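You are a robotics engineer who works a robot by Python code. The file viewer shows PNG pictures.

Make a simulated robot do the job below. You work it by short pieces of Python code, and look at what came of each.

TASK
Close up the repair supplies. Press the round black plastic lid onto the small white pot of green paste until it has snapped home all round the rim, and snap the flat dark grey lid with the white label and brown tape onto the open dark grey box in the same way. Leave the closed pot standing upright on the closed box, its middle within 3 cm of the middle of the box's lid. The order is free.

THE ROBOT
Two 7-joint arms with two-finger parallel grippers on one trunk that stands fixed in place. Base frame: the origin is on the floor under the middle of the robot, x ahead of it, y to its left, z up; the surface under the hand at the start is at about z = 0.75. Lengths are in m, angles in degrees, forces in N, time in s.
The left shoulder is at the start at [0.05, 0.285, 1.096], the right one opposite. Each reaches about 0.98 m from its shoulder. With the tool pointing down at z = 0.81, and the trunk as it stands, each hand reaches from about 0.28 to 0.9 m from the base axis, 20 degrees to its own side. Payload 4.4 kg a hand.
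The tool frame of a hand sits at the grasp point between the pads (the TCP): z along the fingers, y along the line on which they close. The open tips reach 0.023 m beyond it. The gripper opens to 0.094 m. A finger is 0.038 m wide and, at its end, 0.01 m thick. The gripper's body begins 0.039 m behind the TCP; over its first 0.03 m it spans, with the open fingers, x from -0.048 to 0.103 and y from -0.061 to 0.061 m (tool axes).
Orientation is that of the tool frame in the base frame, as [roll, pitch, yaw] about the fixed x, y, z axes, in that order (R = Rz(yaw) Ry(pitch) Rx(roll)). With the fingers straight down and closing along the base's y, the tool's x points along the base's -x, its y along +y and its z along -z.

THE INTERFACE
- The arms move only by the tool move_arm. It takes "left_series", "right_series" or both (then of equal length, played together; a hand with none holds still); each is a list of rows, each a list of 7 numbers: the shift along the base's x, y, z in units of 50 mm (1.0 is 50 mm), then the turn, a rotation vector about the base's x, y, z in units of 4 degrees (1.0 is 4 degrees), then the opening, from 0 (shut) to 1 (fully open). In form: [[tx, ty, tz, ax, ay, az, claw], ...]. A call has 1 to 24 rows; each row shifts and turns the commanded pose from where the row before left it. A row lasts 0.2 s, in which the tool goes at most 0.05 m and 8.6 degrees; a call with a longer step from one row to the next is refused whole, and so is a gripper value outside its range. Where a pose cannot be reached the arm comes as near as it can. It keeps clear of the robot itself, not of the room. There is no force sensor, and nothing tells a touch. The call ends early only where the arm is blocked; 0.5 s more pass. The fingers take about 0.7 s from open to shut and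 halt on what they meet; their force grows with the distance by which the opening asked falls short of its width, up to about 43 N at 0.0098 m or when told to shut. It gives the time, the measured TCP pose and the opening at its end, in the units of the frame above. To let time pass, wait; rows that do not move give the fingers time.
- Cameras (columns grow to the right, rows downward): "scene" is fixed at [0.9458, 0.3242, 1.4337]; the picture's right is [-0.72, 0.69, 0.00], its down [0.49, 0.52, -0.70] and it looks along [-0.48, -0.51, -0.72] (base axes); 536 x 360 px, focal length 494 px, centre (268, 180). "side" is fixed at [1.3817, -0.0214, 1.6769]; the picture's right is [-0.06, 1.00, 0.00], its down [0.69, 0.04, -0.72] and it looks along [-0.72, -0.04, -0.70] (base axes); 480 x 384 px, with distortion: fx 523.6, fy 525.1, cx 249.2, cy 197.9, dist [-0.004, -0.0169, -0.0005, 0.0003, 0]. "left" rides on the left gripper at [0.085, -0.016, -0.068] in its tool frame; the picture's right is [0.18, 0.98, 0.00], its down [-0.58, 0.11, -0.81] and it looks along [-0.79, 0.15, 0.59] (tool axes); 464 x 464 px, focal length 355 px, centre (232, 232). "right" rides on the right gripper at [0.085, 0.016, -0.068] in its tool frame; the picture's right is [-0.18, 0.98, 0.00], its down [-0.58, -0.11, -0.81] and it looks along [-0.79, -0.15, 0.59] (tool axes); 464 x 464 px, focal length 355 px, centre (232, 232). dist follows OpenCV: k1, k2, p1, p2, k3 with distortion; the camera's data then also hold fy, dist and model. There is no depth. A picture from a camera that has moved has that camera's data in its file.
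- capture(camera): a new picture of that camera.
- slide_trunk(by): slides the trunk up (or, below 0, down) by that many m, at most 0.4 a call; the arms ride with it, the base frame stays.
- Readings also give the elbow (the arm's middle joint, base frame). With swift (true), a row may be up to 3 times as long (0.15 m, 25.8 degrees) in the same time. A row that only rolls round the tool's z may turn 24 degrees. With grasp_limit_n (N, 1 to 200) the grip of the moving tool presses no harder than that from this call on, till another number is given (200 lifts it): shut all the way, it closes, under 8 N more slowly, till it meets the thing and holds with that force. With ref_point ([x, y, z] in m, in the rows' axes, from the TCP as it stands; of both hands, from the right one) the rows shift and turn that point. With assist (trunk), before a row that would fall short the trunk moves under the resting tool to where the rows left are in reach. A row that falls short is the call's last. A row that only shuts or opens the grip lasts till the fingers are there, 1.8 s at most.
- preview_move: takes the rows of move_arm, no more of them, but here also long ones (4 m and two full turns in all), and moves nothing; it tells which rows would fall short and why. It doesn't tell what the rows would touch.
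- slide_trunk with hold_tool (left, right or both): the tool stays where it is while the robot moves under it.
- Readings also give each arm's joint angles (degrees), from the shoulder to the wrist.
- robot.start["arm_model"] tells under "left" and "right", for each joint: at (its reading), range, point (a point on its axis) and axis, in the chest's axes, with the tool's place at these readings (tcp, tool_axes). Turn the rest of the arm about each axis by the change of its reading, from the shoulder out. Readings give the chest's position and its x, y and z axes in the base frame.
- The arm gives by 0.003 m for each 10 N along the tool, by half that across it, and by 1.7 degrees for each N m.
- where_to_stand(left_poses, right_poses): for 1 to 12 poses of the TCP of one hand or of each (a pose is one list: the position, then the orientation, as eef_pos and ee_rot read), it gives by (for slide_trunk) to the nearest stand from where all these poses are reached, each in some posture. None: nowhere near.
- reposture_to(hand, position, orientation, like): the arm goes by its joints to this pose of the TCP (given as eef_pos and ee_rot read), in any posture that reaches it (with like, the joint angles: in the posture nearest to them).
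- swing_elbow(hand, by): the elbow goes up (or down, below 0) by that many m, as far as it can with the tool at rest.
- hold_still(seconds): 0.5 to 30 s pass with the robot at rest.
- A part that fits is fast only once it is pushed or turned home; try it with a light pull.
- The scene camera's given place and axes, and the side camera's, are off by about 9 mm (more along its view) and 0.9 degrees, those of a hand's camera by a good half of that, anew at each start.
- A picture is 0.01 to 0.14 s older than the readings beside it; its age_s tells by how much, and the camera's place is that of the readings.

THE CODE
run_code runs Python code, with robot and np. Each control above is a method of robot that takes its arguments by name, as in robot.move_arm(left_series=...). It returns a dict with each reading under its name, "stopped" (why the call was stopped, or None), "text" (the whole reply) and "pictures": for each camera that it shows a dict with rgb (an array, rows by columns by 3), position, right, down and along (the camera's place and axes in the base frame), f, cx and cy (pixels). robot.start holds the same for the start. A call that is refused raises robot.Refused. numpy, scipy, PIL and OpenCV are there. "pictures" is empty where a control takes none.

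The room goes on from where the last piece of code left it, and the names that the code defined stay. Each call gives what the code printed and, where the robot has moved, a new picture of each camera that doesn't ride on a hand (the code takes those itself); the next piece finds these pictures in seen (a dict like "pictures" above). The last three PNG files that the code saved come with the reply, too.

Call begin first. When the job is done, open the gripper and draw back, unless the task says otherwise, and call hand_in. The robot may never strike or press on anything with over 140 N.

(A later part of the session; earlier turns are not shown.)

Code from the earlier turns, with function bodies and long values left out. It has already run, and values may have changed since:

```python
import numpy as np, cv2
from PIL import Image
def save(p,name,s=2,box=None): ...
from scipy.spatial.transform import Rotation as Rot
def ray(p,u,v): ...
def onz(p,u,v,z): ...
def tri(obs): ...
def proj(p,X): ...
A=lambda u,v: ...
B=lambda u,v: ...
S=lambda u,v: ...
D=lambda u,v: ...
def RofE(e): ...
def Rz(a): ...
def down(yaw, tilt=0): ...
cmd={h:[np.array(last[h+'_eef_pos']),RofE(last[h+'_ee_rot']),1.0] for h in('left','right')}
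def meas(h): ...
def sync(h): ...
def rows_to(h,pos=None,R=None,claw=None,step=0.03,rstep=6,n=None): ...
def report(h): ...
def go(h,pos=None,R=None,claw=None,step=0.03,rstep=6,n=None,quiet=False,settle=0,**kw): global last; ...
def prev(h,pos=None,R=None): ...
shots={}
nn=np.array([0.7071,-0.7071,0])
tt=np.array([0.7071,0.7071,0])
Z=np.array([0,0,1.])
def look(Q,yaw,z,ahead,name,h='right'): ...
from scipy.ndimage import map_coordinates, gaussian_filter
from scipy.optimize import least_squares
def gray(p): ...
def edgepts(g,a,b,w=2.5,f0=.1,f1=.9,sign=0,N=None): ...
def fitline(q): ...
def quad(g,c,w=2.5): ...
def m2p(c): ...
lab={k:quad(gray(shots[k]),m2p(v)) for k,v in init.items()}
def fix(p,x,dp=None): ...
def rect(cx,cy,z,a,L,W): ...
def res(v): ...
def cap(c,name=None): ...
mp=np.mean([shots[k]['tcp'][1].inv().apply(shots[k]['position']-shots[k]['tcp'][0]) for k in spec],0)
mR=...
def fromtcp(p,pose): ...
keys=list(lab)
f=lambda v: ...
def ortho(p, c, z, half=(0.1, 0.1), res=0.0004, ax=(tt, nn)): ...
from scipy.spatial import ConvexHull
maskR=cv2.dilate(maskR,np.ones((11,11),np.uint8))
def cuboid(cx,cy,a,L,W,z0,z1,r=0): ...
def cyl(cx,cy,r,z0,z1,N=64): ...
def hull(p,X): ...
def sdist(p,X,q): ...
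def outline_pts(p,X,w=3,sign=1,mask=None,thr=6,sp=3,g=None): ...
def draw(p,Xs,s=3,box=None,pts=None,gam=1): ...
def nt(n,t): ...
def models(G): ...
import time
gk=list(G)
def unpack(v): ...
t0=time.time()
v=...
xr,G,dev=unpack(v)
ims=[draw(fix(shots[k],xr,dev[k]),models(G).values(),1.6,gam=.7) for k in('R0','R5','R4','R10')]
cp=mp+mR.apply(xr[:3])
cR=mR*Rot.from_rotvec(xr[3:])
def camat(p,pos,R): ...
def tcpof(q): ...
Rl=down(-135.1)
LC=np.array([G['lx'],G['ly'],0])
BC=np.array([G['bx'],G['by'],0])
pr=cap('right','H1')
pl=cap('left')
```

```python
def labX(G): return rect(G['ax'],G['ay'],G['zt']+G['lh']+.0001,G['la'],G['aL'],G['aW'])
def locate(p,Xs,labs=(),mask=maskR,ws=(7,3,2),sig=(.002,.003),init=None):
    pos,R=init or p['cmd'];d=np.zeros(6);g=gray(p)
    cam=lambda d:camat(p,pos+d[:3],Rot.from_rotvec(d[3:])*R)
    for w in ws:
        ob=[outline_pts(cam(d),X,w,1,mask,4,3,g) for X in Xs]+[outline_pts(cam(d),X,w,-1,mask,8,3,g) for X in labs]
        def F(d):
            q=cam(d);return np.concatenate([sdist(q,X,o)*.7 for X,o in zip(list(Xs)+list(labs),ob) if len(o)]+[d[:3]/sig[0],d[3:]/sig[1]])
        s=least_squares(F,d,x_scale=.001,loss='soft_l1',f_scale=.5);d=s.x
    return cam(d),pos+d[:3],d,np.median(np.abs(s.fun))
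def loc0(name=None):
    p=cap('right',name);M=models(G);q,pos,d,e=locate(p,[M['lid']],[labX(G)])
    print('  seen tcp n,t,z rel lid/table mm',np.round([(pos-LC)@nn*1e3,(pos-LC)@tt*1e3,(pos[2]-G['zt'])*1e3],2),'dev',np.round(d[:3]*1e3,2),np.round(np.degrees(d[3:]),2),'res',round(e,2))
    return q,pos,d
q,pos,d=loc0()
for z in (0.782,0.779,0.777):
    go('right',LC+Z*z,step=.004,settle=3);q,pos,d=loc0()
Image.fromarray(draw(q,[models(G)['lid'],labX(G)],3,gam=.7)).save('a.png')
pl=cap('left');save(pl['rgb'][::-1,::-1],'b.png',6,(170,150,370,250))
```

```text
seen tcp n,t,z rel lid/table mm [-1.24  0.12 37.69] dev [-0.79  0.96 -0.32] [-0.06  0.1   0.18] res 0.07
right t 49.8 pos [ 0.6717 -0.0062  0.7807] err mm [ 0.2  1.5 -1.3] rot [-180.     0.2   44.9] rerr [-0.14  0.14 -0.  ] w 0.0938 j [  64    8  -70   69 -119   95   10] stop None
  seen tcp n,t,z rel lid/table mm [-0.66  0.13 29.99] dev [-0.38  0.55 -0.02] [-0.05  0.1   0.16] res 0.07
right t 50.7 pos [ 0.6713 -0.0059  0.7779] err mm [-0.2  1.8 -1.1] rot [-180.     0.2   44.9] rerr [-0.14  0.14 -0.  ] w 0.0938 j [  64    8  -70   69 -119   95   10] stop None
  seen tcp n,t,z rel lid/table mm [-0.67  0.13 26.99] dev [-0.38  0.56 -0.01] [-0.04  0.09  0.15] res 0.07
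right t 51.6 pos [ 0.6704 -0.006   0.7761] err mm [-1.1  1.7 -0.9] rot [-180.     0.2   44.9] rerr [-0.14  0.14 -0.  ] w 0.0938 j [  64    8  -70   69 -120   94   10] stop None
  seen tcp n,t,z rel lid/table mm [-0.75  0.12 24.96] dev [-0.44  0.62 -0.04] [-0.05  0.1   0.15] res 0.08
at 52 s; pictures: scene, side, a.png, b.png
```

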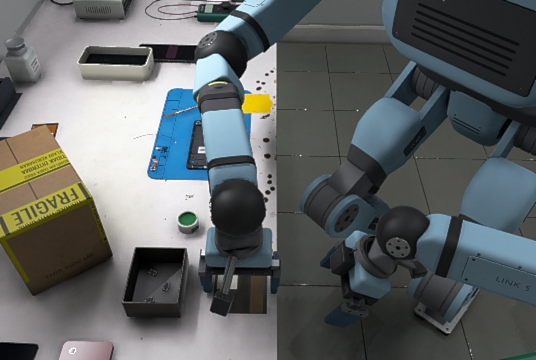

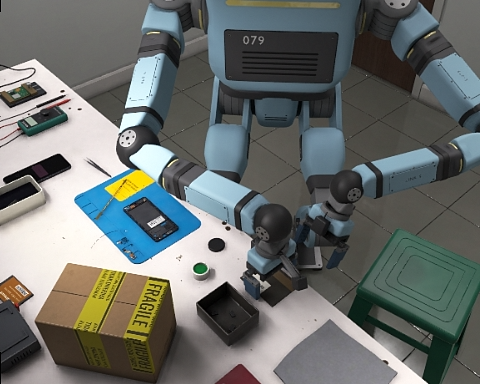

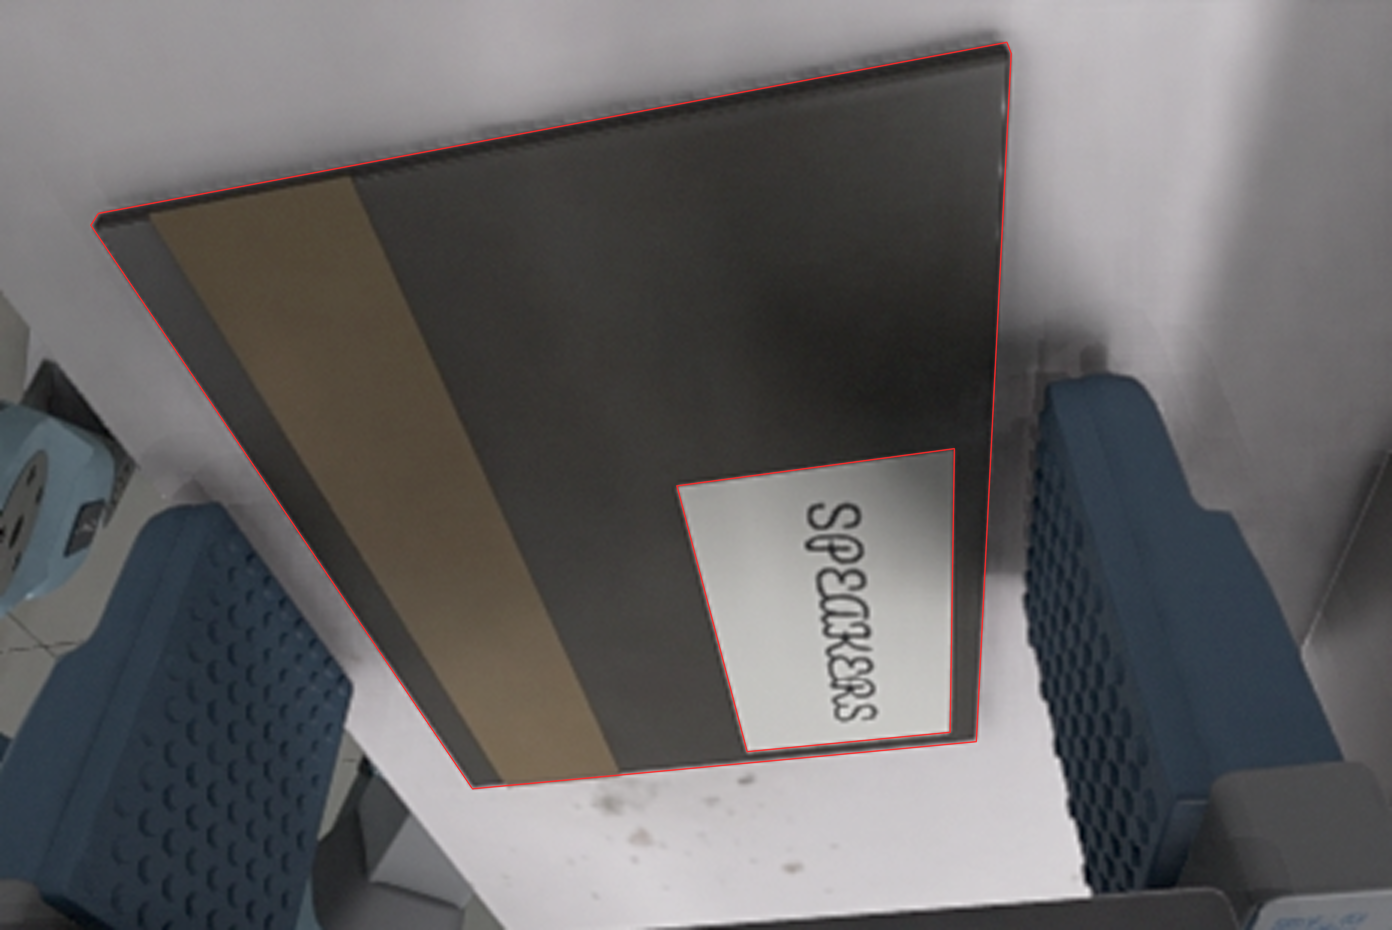

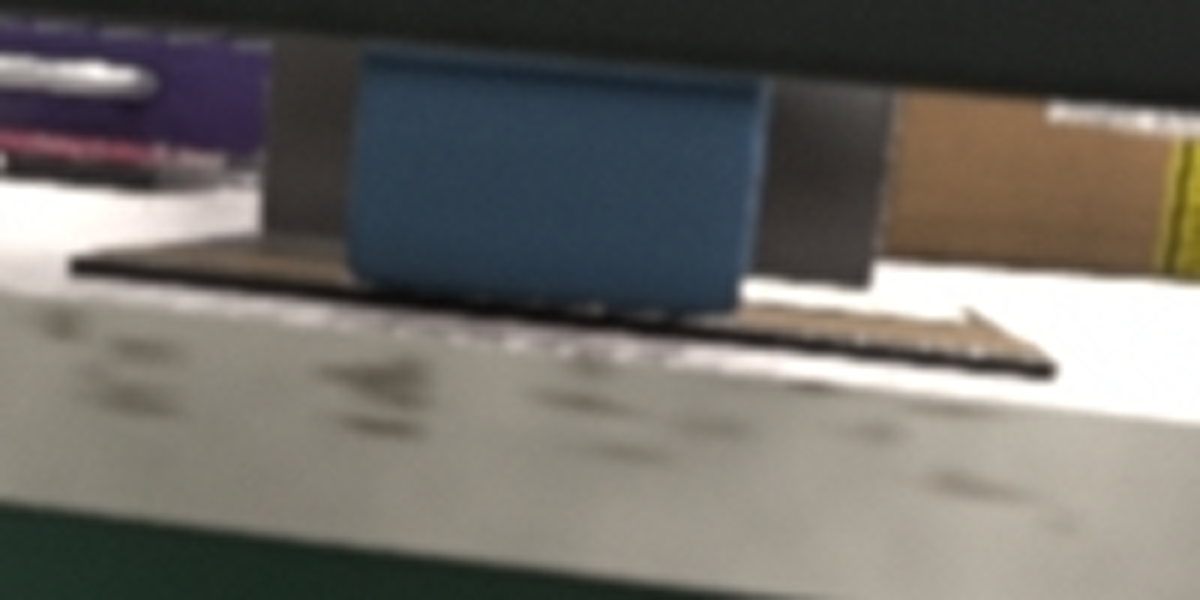

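```python
z=0.777
for i in range(10):
    z-=0.0007
    go('right',LC+nn*0.0006+Z*z,settle=3,quiet=True);print(round(z,4));q,pos,d=loc0()
    if d[2]>0.0004: break
pl=cap('left');save(pl['rgb'][::-1,::-1],'b.png',6,(170,150,370,250))
Image.fromarray(draw(q,[],2,gam=.7)).save('a.png')
```

```text
0.7763
  seen tcp n,t,z rel lid/table mm [-0.77  0.12 23.98] dev [-0.89  1.05 -0.32] [-0.05  0.08  0.15] res 0.08
0.7756
  seen tcp n,t,z rel lid/table mm [-0.81  0.14 24.  ] dev [-0.9   1.1   0.39] [-0.04  0.09  0.15] res 0.13
0.7749
  seen tcp n,t,z rel lid/table mm [-0.73  0.13 22.44] dev [-0.85  1.04 -0.46] [-0.05  0.1   0.15] res 0.13
0.7742
  seen tcp n,t,z rel lid/table mm [-0.77  0.15 22.49] dev [-0.86  1.07  0.28] [-0.04  0.1   0.15] res 0.07
0.7735
  seen tcp n,t,z rel lid/table mm [-0.75  0.12 21.53] dev [-0.87  1.04  0.02] [-0.06  0.04  0.12] res 0.07
0.7728
  seen tcp n,t,z rel lid/table mm [-0.75  0.11 21.52] dev [-0.87  1.03  0.72] [-0.05  0.04  0.12] res 0.07
at 57 s; pictures: scene, side, b.png, a.png
```

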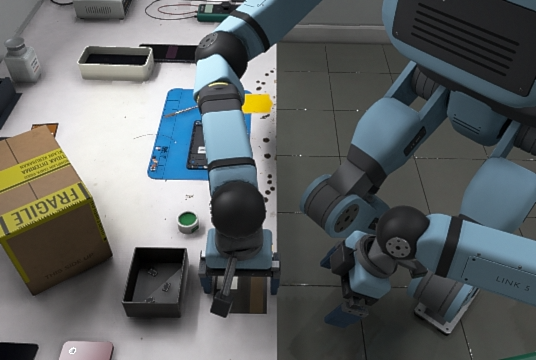

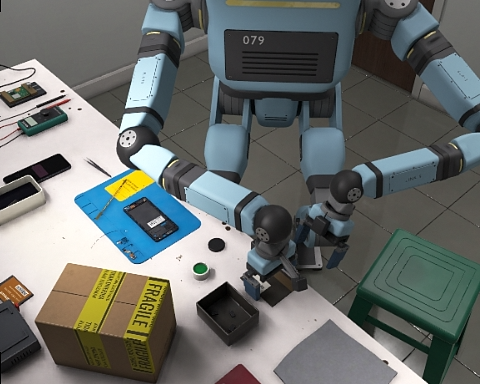

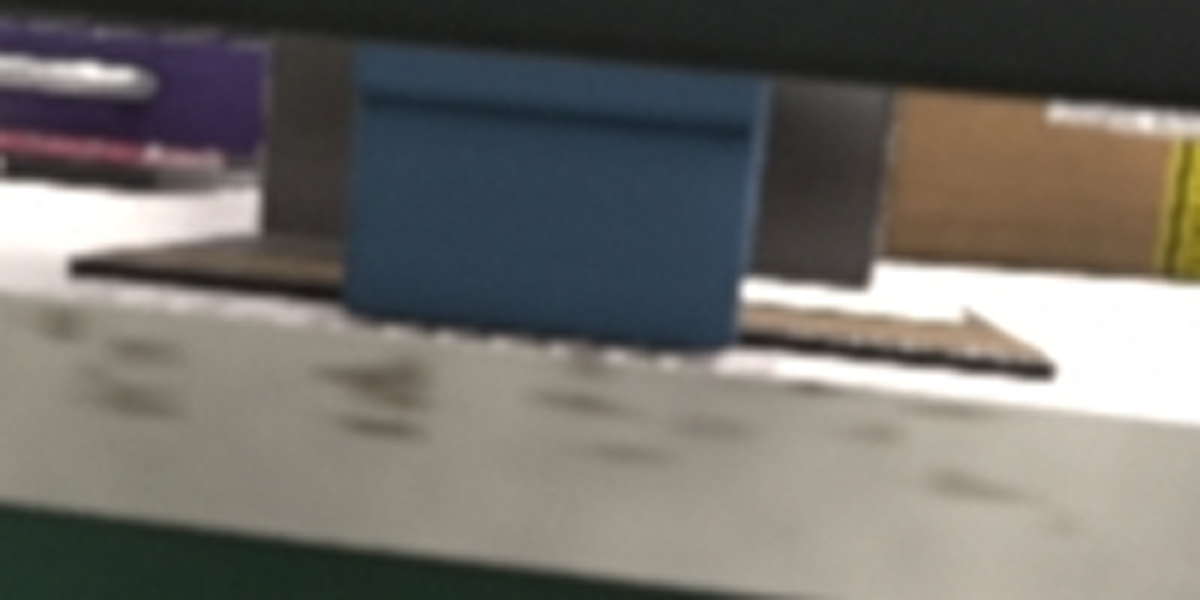

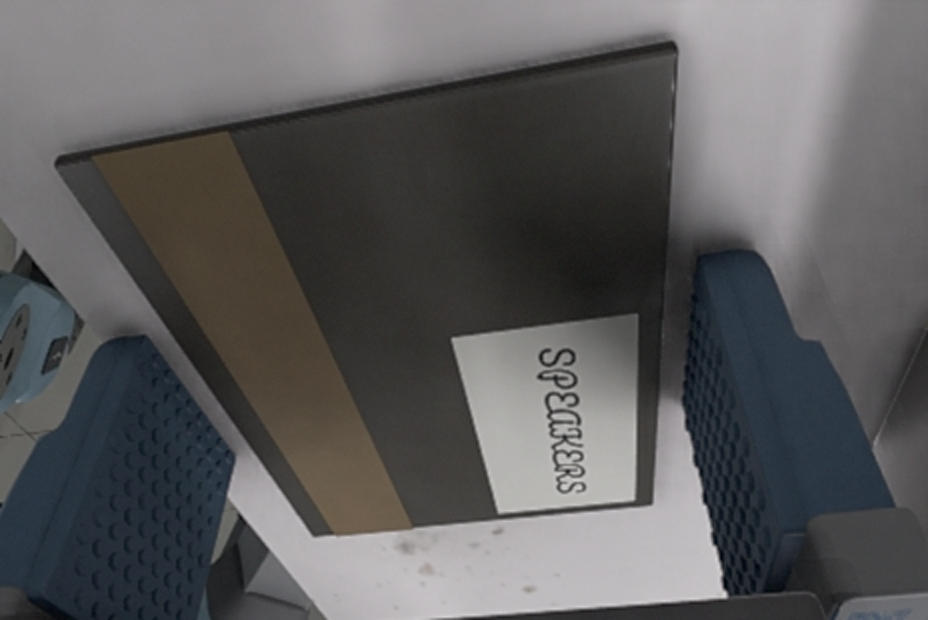

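```python
go('right',LC+nn*0.0006+Z*0.7721,settle=3);q,pos,d=loc0()
```

```text
right t 57.9 pos [ 0.6717 -0.0068  0.7733] err mm [-0.2  1.3  1.2] rot [179.9   0.1  45. ] rerr [-0.14  0.    0.1 ] w 0.0938 j [  64    8  -70   69 -120   94   10] stop None
  seen tcp n,t,z rel lid/table mm [-0.76 -0.43 21.48] dev [-1.26  0.66  1.37] [ 0.03 -0.03  0.18] res 0.07
at 58 s; pictures: scene, side
```

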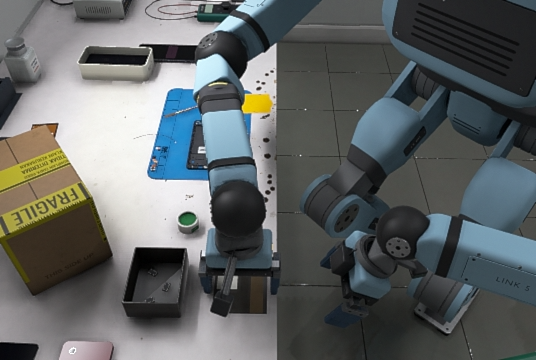

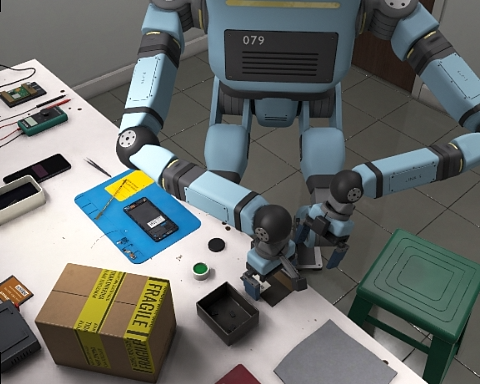

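```python
go('right',LC+nn*0.0006+Z*0.776,settle=2)
go('right',LC+nn*0.0006+Z*0.7732,settle=3);q,pos,d=loc0()
go('right',claw=0.0,settle=4,grasp_limit_n=10)
p=cap('right','G1');Image.fromarray(draw(p,[],3,gam=.7)).save('a.png')
pl=cap('left');save(pl['rgb'][::-1,::-1],'b.png',6,(170,150,370,250))
```

```text
right t 58.6 pos [ 0.672  -0.0077  0.774 ] err mm [ 0.1  0.4 -2. ] rot [-180.     0.2   44.9] rerr [-0.14  0.14 -0.  ] w 0.0938 j [  64    8  -70   69 -120   94   10] stop None
right t 59.5 pos [ 0.6718 -0.0084  0.7739] err mm [-0.1 -0.3  0.7] rot [-180.     0.2   44.9] rerr [-0.14  0.14 -0.  ] w 0.0938 j [  64    8  -70   68 -120   94   10] stop None
  seen tcp n,t,z rel lid/table mm [-0.2   0.32 21.64] dev [-0.34  0.8   0.43] [-0.05  0.08  0.16] res 0.14
right t 61.5 pos [ 0.6718 -0.0084  0.7739] err mm [-0.1 -0.3  0.7] rot [-180.     0.2   44.9] rerr [-0.14  0.14 -0.  ] w 0.0844 j [  64    8  -70   68 -120   94   10] stop None
at 62 s; pictures: scene, side, a.png, b.png
```

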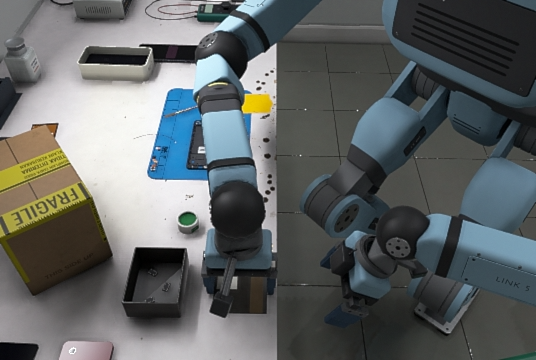

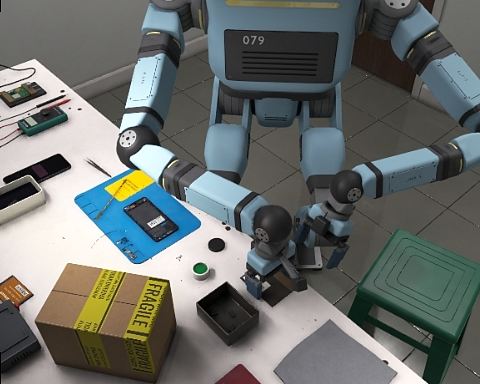

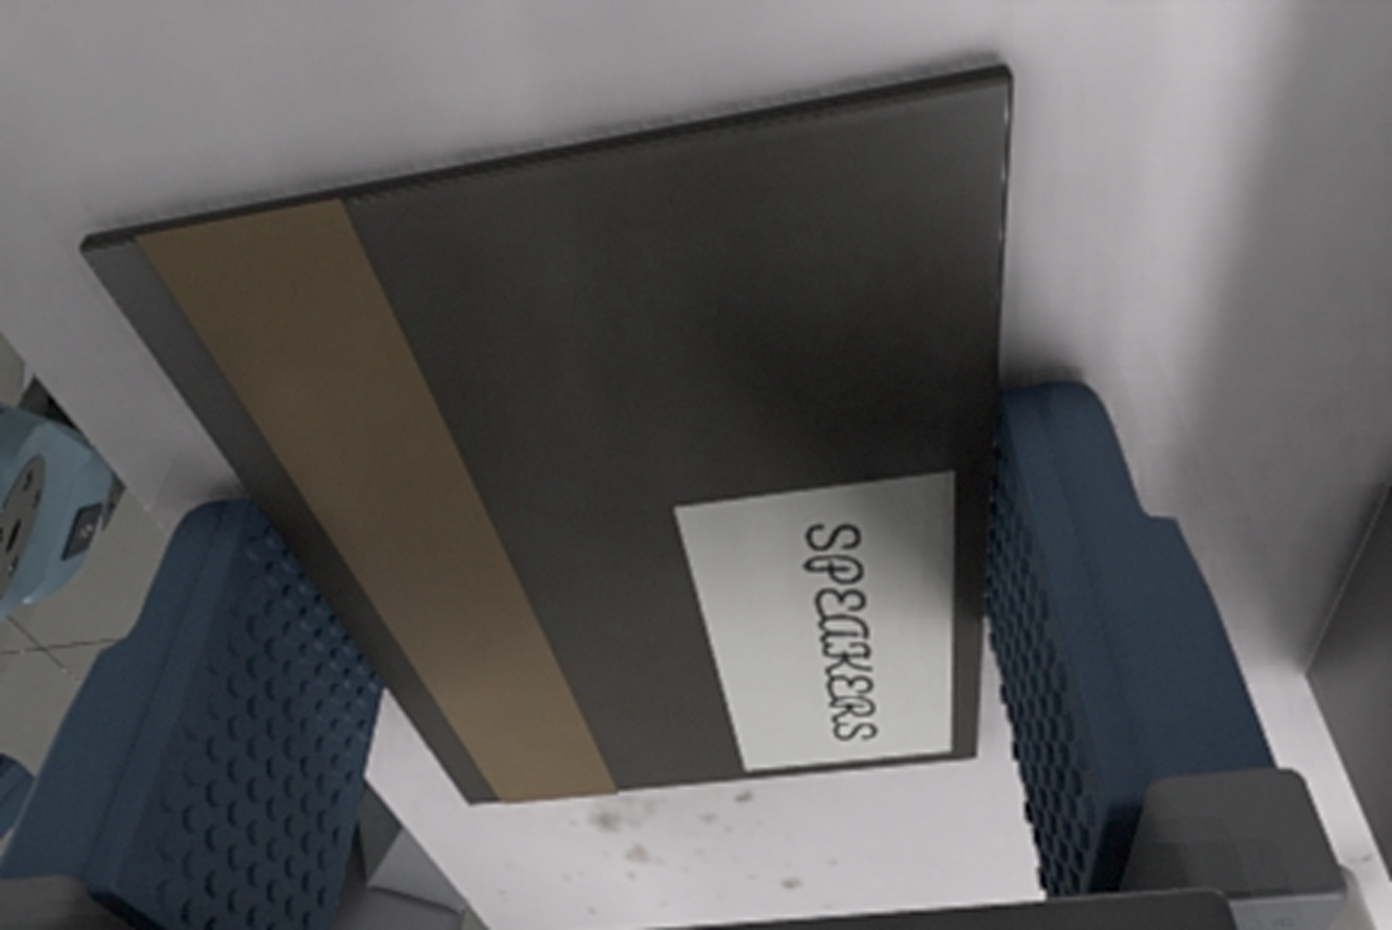

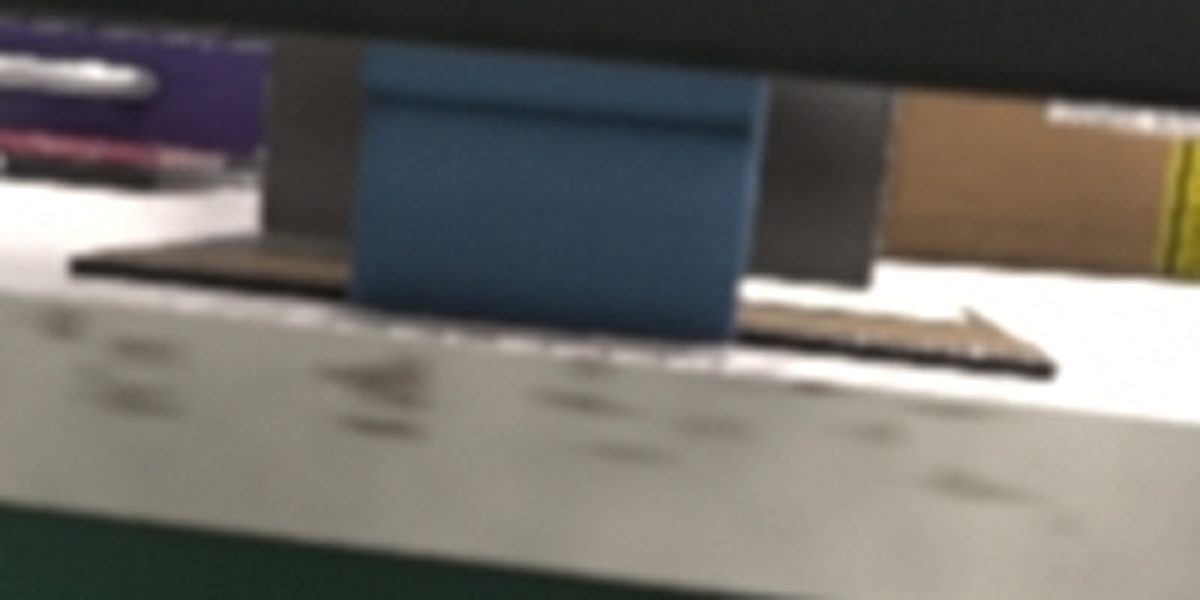

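```python
def shiftmask(dl,dr):
    m=np.zeros((464,464),np.uint8)
    for poly,s in (([(0,400),(30,350),(55,335),(75,280),(95,268),(120,267),(190,365),(165,495),(0,495)],dl),([(555,205),(600,197),(625,220),(640,268),(660,272),(715,405),(742,410),(742,495),(590,495),(545,330)],dr)):
        for f in np.linspace(0,1,6): cv2.fillPoly(m,[(np.array(poly)/1.6+np.array(s)*f).round().astype(np.int32)],1)
    m[297:]=1;m=cv2.dilate(m,np.ones((11,11),np.uint8));m[:4]=1;m[:,:4]=1;m[:,-4:]=1;return m
maskG=shiftmask((12,-2),(-16,3))
grasp_cmd=(cmd['right'][0].copy(),cmd['right'][1])
def inhand(p):
    M=models(G);q,pos,d,e=locate(p,[M['lid']],[labX(G)],mask=maskG,ws=(4,2),init=grasp_cmd,sig=(.003,.02))
    print('  hand rel lid n,t,z',np.round([(pos-LC)@nn*1e3,(pos-LC)@tt*1e3,(pos[2]-G['zt'])*1e3],2),np.round(np.degrees(d[3:]),2),round(e,2));return q
inhand(shots['G1'])
go('right',cmd['right'][0]+Z*0.008,step=.002,settle=3);inhand(cap('right'))
last=robot.hold_still(seconds=3);p=cap('right','G2');q=inhand(p);print(last['right_grip_width'])
Image.fromarray(draw(p,[],2,gam=.7)).save('a.png')
pl=cap('left');save(pl['rgb'][::-1,::-1],'b.png',6,(170,150,370,250))
```

```text
hand rel lid n,t,z [-0.43  0.28 21.61] [-0.07  0.12  0.16] 0.1
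right t 63.0 pos [ 0.6709 -0.0082  0.7807] err mm [-1.  -0.1 -0.5] rot [-180.     0.2   44.9] rerr [-0.14  0.14 -0.  ] w 0.0844 j [  64    8  -70   69 -119   95   10] stop None
  hand rel lid n,t,z [-0.46  0.73 21.77] [-0.25  0.1   0.23] 0.17
  hand rel lid n,t,z [-0.45  0.73 21.77] [-0.25  0.12  0.24] 0.17
0.0844
at 66 s; pictures: scene, side, a.png, b.png
```

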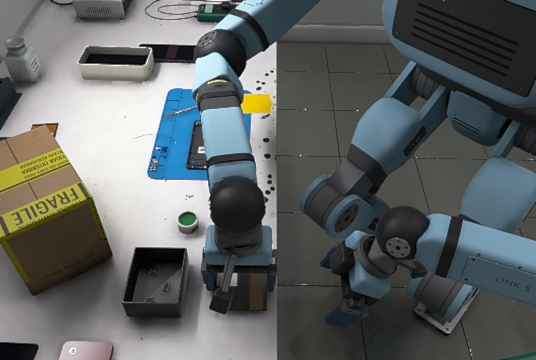

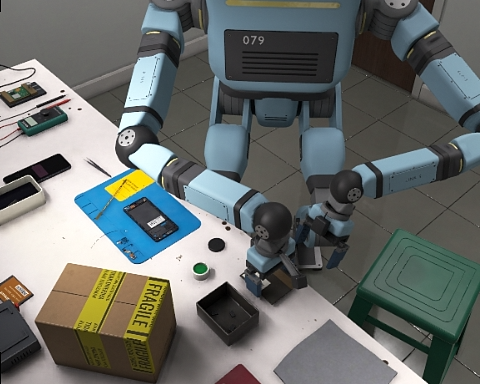

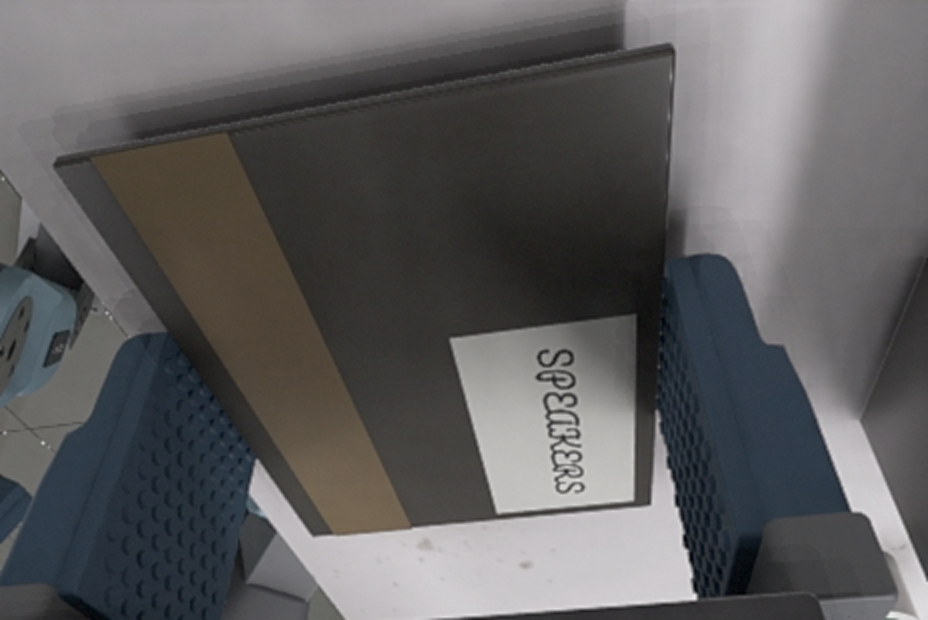

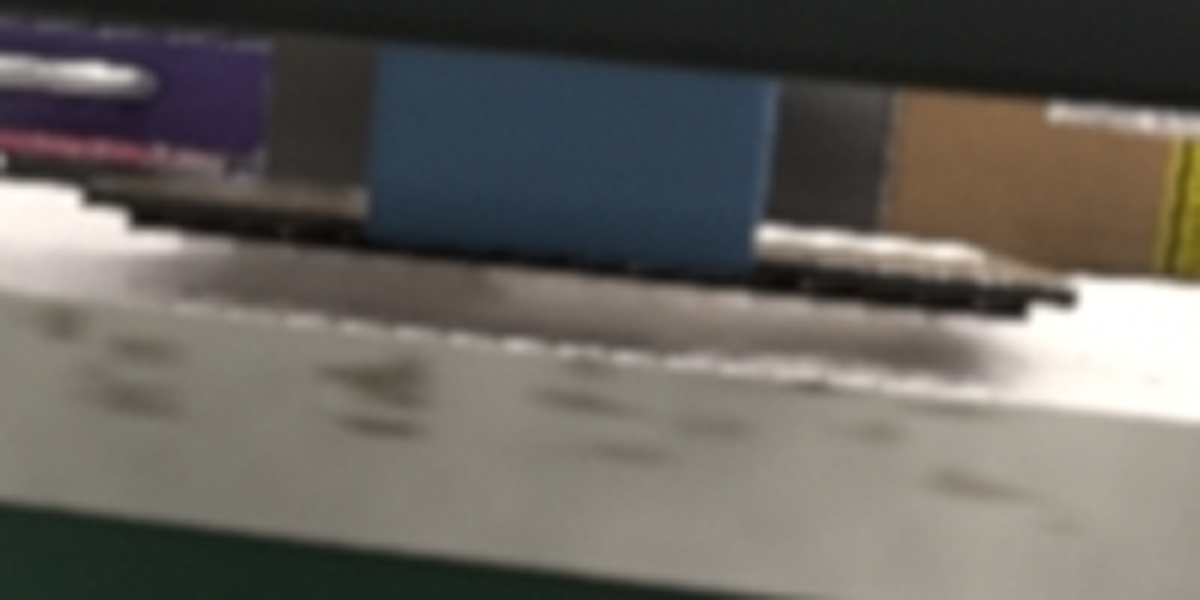

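```python
go('right',[*cmd['right'][0][:2],0.827],step=.008)
pl=cap('left');save(pl['rgb'][::-1,::-1],'c.png',5,(150,140,390,250))
go('right',BC+nn*0.0003+tt*0.0001+Z*0.827,step=.010,settle=3)
p=cap('right','G3');inhand(p)
go('left',0.43*nn+0.478*tt+Z*0.80,down(-45,27),n=1) if False else None
go('left',0.32*nn+0.478*tt+Z*0.80,down(-45,27))
go('left',0.43*nn+0.478*tt+Z*0.795,down(-45,30),settle=3,step=.02)
Image.fromarray(draw(camat(p,*p['cmd']),[models(G)['box']],2.5,gam=.6)).save('a.png')
pl=cap('left','LB1');print(pl['position']);save((255*(pl['rgb'][::-1,::-1]/255)**.7).astype(np.uint8),'b.png',4,(100,140,400,340))
```

```text
right t 67.6 pos [ 0.6712 -0.0062  0.8262] err mm [-0.7  1.9 -0.8] rot [-180.     0.2   45. ] rerr [-0.14  0.14  0.1 ] w 0.0844 j [  67    8  -69   71 -117   98   12] stop None
right t 71.1 pos [ 0.7719 -0.0933  0.8267] err mm [ 1.1 -0.2 -0.3] rot [-180.     0.2   45. ] rerr [-0.14  0.14  0.1 ] w 0.0844 j [  72    9  -67   52 -116   94   -6] stop None
  hand rel lid n,t,z [-0.47  0.82 21.83] [-0.26  0.11  0.25] 0.18
left t 71.9 pos [0.5639 0.1118 0.8019] err mm [-0.4  0.1  1.9] rot [-179.9   26.8  135. ] rerr [ 0.08  0.2  -0.05] w 0.0941 j [ 64  39 -80 111  57 -66  27] stop None
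left t 74.0 pos [0.6427 0.0328 0.7959] err mm [ 0.7 -1.1  0.9] rot [-179.7   29.8  135. ] rerr [-0.04  0.33 -0.15] w 0.0941 j [ 66  25 -80  93  57 -63  24] stop None
[0.5541 0.0968 0.8135]
at 74 s; pictures: scene, side, c.png, a.png, b.png
```

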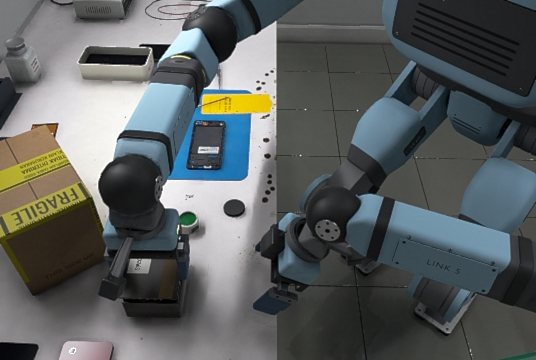

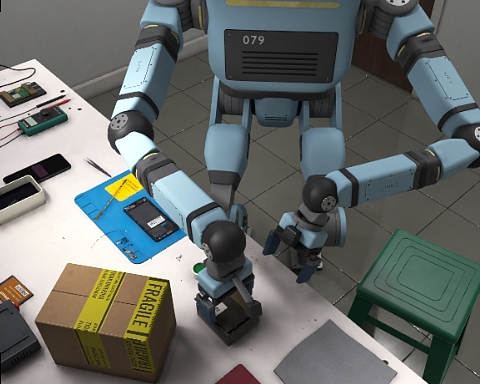

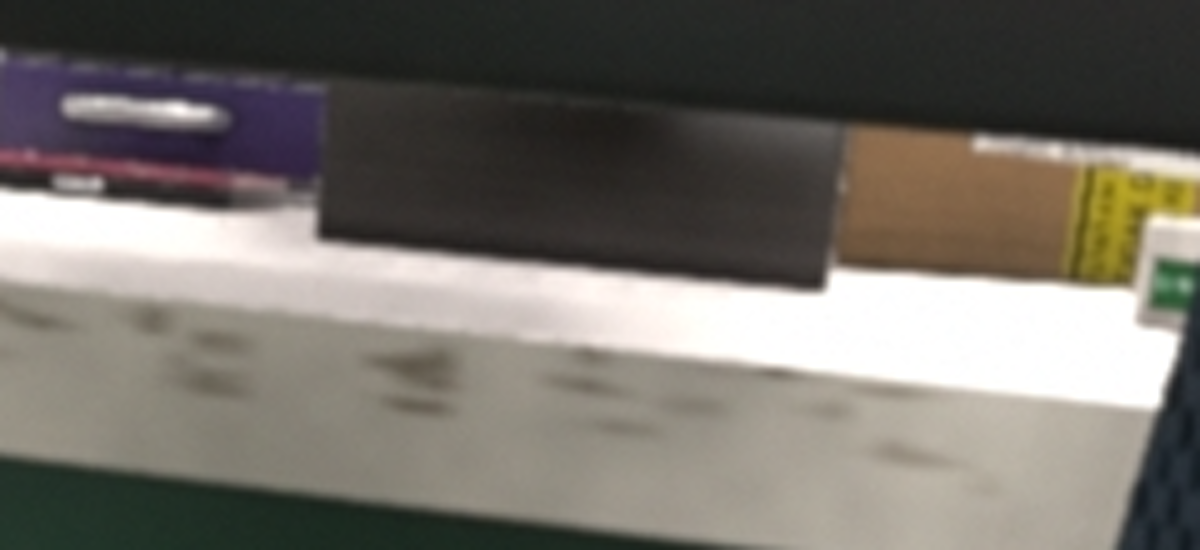

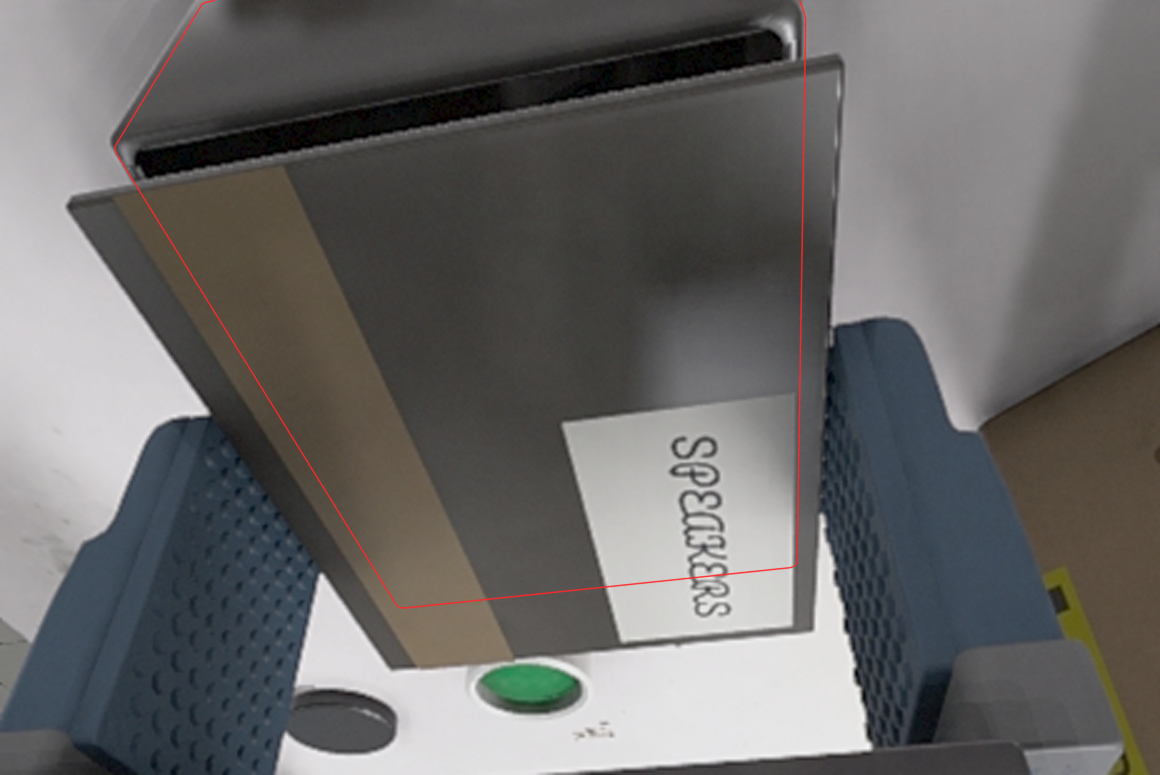

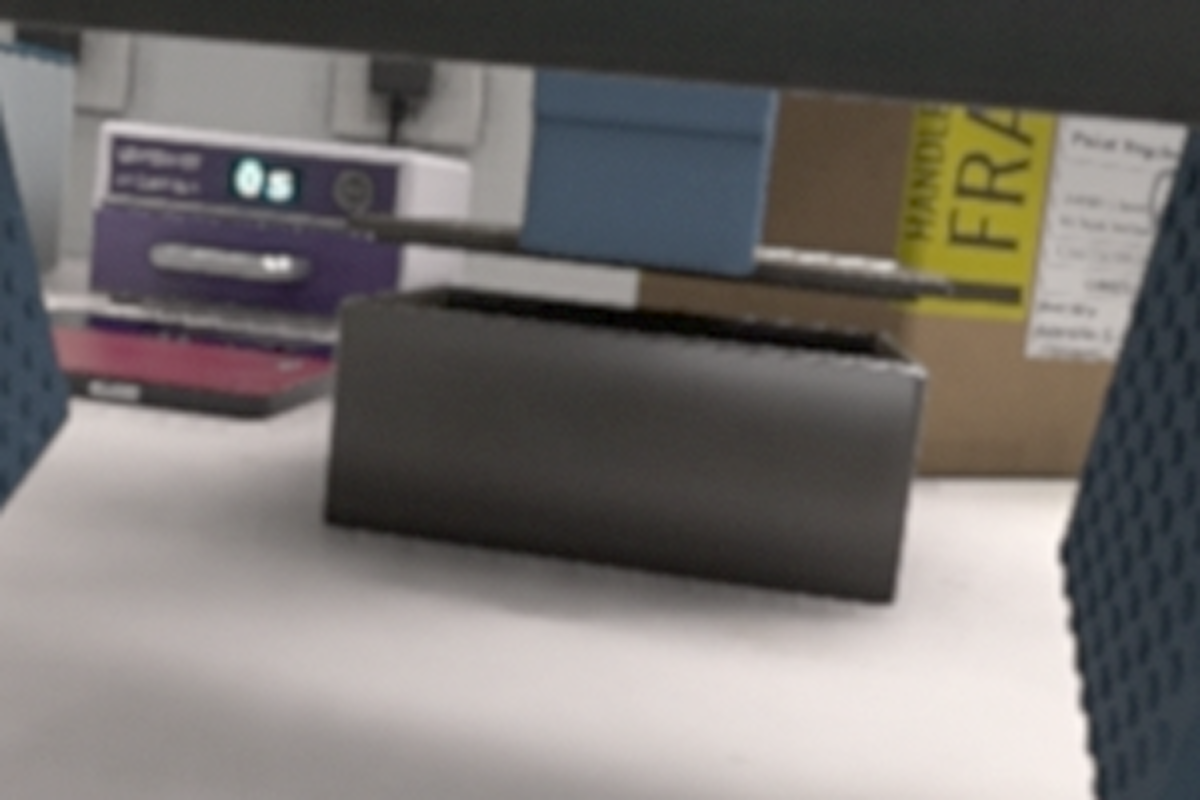

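```python
go('right',BC+nn*0.0003+tt*0.0001+Z*0.8195,step=.003,settle=3)
p=cap('right','G4');qh=inhand(p)
Image.fromarray(draw(camat(p,*p['cmd']),[models(G)['box']],5,box=(0,0,360,140),gam=.7)).save('a.png')
go('left',0.47*nn+0.478*tt+Z*0.797,down(-45,36),settle=3,step=.02)
pl=cap('left','LB2');print(pl['position']);save((255*(pl['rgb'][::-1,::-1]/255)**.7).astype(np.uint8),'b.png',6,(130,180,380,350))
```

```text
right t 75.3 pos [ 0.7712 -0.0935  0.8198] err mm [ 0.4 -0.4  0.3] rot [-180.     0.2   45. ] rerr [-0.14  0.14  0.1 ] w 0.0844 j [  71    8  -68   52 -116   93   -6] stop None
  hand rel lid n,t,z [-0.52  0.89 21.87] [-0.32  0.05  0.21] 0.18
left t 76.6 pos [0.6714 0.0044 0.7983] err mm [ 1.1 -1.3  1.3] rot [-180.    36.   134.8] rerr [-0.   0.  -0.2] w 0.0941 j [ 65  22 -78  88  54 -57  22] stop None
[0.5835 0.0695 0.8032]
at 77 s; pictures: scene, side, a.png, b.png
```

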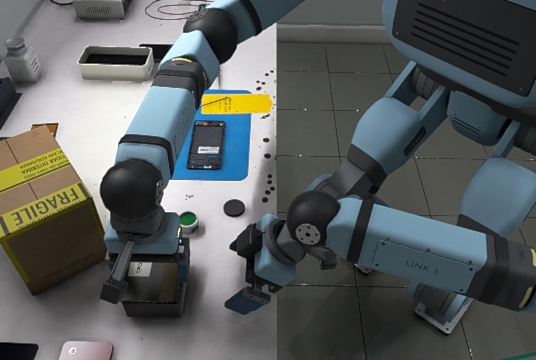

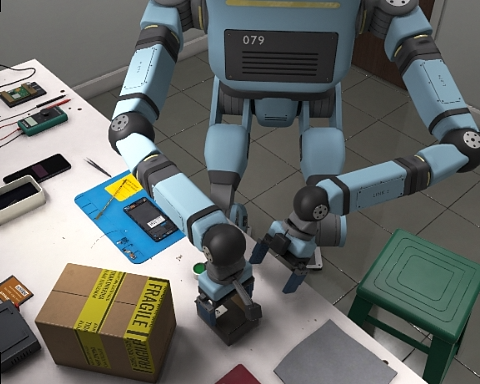

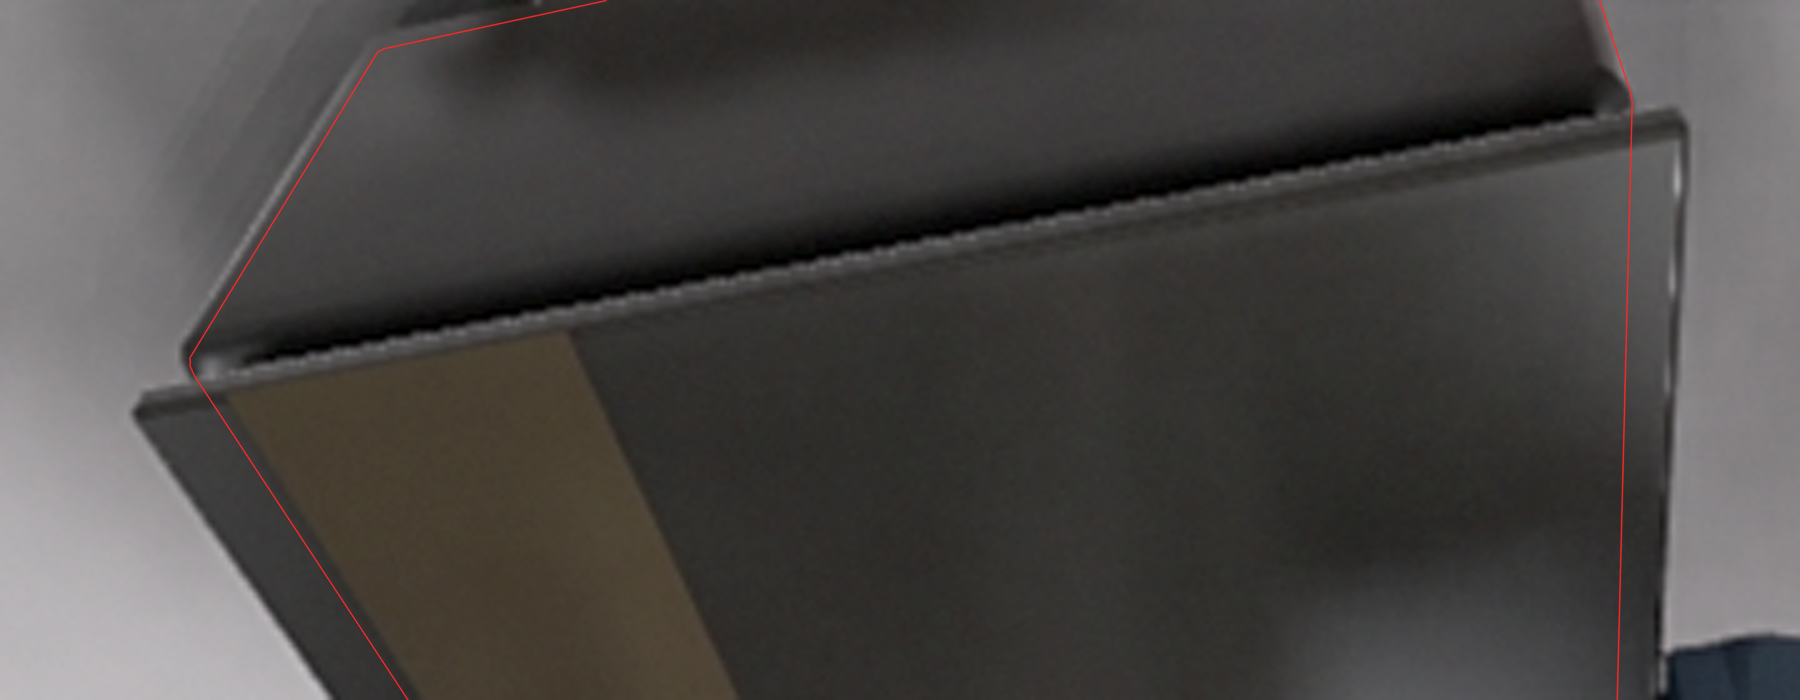

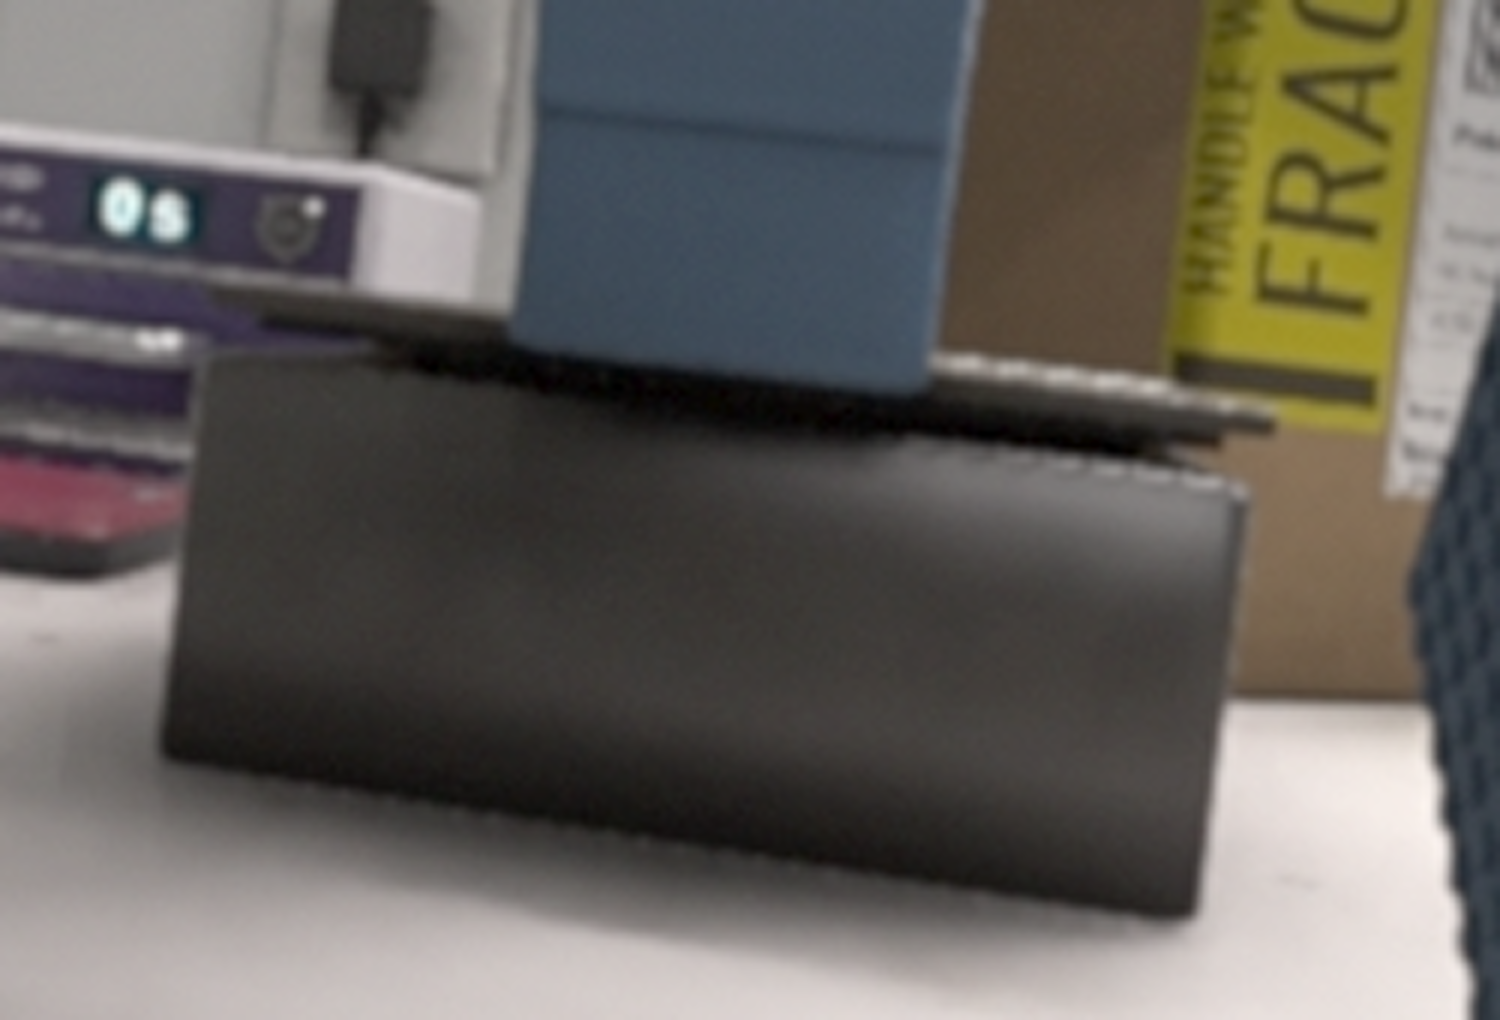

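```python
q=camat(p,*p['cmd'])
def ntz(X,C=BC): return np.round([(X-C)@nn*1e3,(X-C)@tt*1e3],2)
f=lambda u,v:((u+.5)/5-.5,(v+.5)/5-.5)
zr=G['zt']+G['bh'];zl_=0.8195-.0218+.0021
print('box rim',ntz(onz(q,*f(182,352),zr)),ntz(onz(q,*f(1632,98),zr)))
print('lid top',ntz(onz(q,*f(133,412),zl_)),ntz(onz(q,*f(1689,130),zl_)))
p3=shots['G3'];q3=camat(p3,*p3['cmd']);g=lambda u,v:((u+.5)/2.5-.5,(v+.5)/2.5-.5)
print('G3 box rim',ntz(onz(q3,*g(111,141),zr)),ntz(onz(q3,*g(804,18),zr)),'inner',ntz(onz(q3,*g(134,155),zr)),ntz(onz(q3,*g(788,40),zr)))
print('G3 lid',ntz(onz(q3,*g(66,207),zl_+.0075)),ntz(onz(q3,*g(844,64),zl_+.0075)))
```

```text
box rim [-41.42  50.96] [41.75 49.63]
lid top [-41.2   51.65] [43.32 51.08]
G3 box rim [-41.29  51.18] [41.61 49.64] inner [-39.55  49.08] [39.89 47.7 ]
G3 lid [-41.32  51.52] [43.29 51.16]
at 77 s; pictures: none, as the robot has not moved
```

```python
def edge3d(q,a,b,z,sign=0,w=2,gam=.6):
    pts=edgepts(255*(gray(q)/255)**gam,a,b,w,.03,.97,sign)
    X=np.array([ntz(onz(q,*u,z)) for u in pts]);l=fitline(X);return round(np.degrees(np.arctan(-l[0]/l[1])),2),round(-l[2]/l[1],2)
print('box inner',edge3d(q3,g(150,148),g(760,30),zr,-1,2.5))
print('lid top edge',edge3d(q3,g(115,198),g(283,167),zl_+.0075,0,1.5))
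print('lid low edge',edge3d(q3,g(150,179),g(790,60),zl_+.0075-.0021,1,2.5))
print('label',edge3d(q3,g(565,422),g(790,394),zl_+.0075,1,2.5))
```

```text
box inner (np.float64(-0.22), np.float64(49.24))
lid top edge (np.float64(-0.28), np.float64(51.47))
lid low edge (np.float64(-0.28), np.float64(51.88))
label (np.float64(-0.65), np.float64(9.64))
at 77 s; pictures: none, as the robot has not moved
```

```python
BT=BC+nn*(-0.0005)+tt*0.0010
def sidev(box=(130,200,380,290),s=6,gam=.6):
    pl=cap('left');im=(255*(pl['rgb'][::-1,::-1]/255)**gam).astype(np.uint8)[box[1]:box[3],box[0]:box[2]]
    return cv2.resize(im,None,fx=s,fy=s,interpolation=cv2.INTER_CUBIC)
ims=[]
for z in (0.8172,0.8155,0.8140):
    go('right',BT+Z*z,step=.002,settle=3);p=cap('right');inhand(p);ims.append(sidev((130,210,380,295)))
Image.fromarray(np.vstack(ims)).save('b.png')
Image.fromarray(draw(camat(p,*p['cmd']),[models(G)['box']],5,box=(0,0,360,140),gam=.7)).save('a.png')
```

```text
right t 77.7 pos [ 0.7699 -0.0907  0.8158] err mm [-1.   1.2 -1.4] rot [-180.     0.2   45. ] rerr [-0.14  0.14  0.1 ] w 0.0844 j [  71    8  -68   51 -116   93   -6] stop None
  hand rel lid n,t,z [-0.48  0.87 21.86] [-0.29  0.09  0.23] 0.18
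right t 78.6 pos [ 0.772  -0.0915  0.8148] err mm [ 1.1  0.4 -0.7] rot [-180.     0.2   44.9] rerr [-0.14  0.14 -0.  ] w 0.0844 j [  71    8  -68   51 -116   93   -6] stop None
  hand rel lid n,t,z [-0.49  0.84 21.86] [-0.27  0.07  0.2 ] 0.19
right t 79.5 pos [ 0.7719 -0.0914  0.8144] err mm [1.  0.5 0.4] rot [-180.     0.2   44.9] rerr [-0.14  0.14 -0.  ] w 0.0844 j [  71    8  -68   51 -116   93   -6] stop None
  hand rel lid n,t,z [-0.52  0.8  21.84] [-0.28  0.03  0.19] 0.19
at 80 s; pictures: scene, side, b.png, a.png
```

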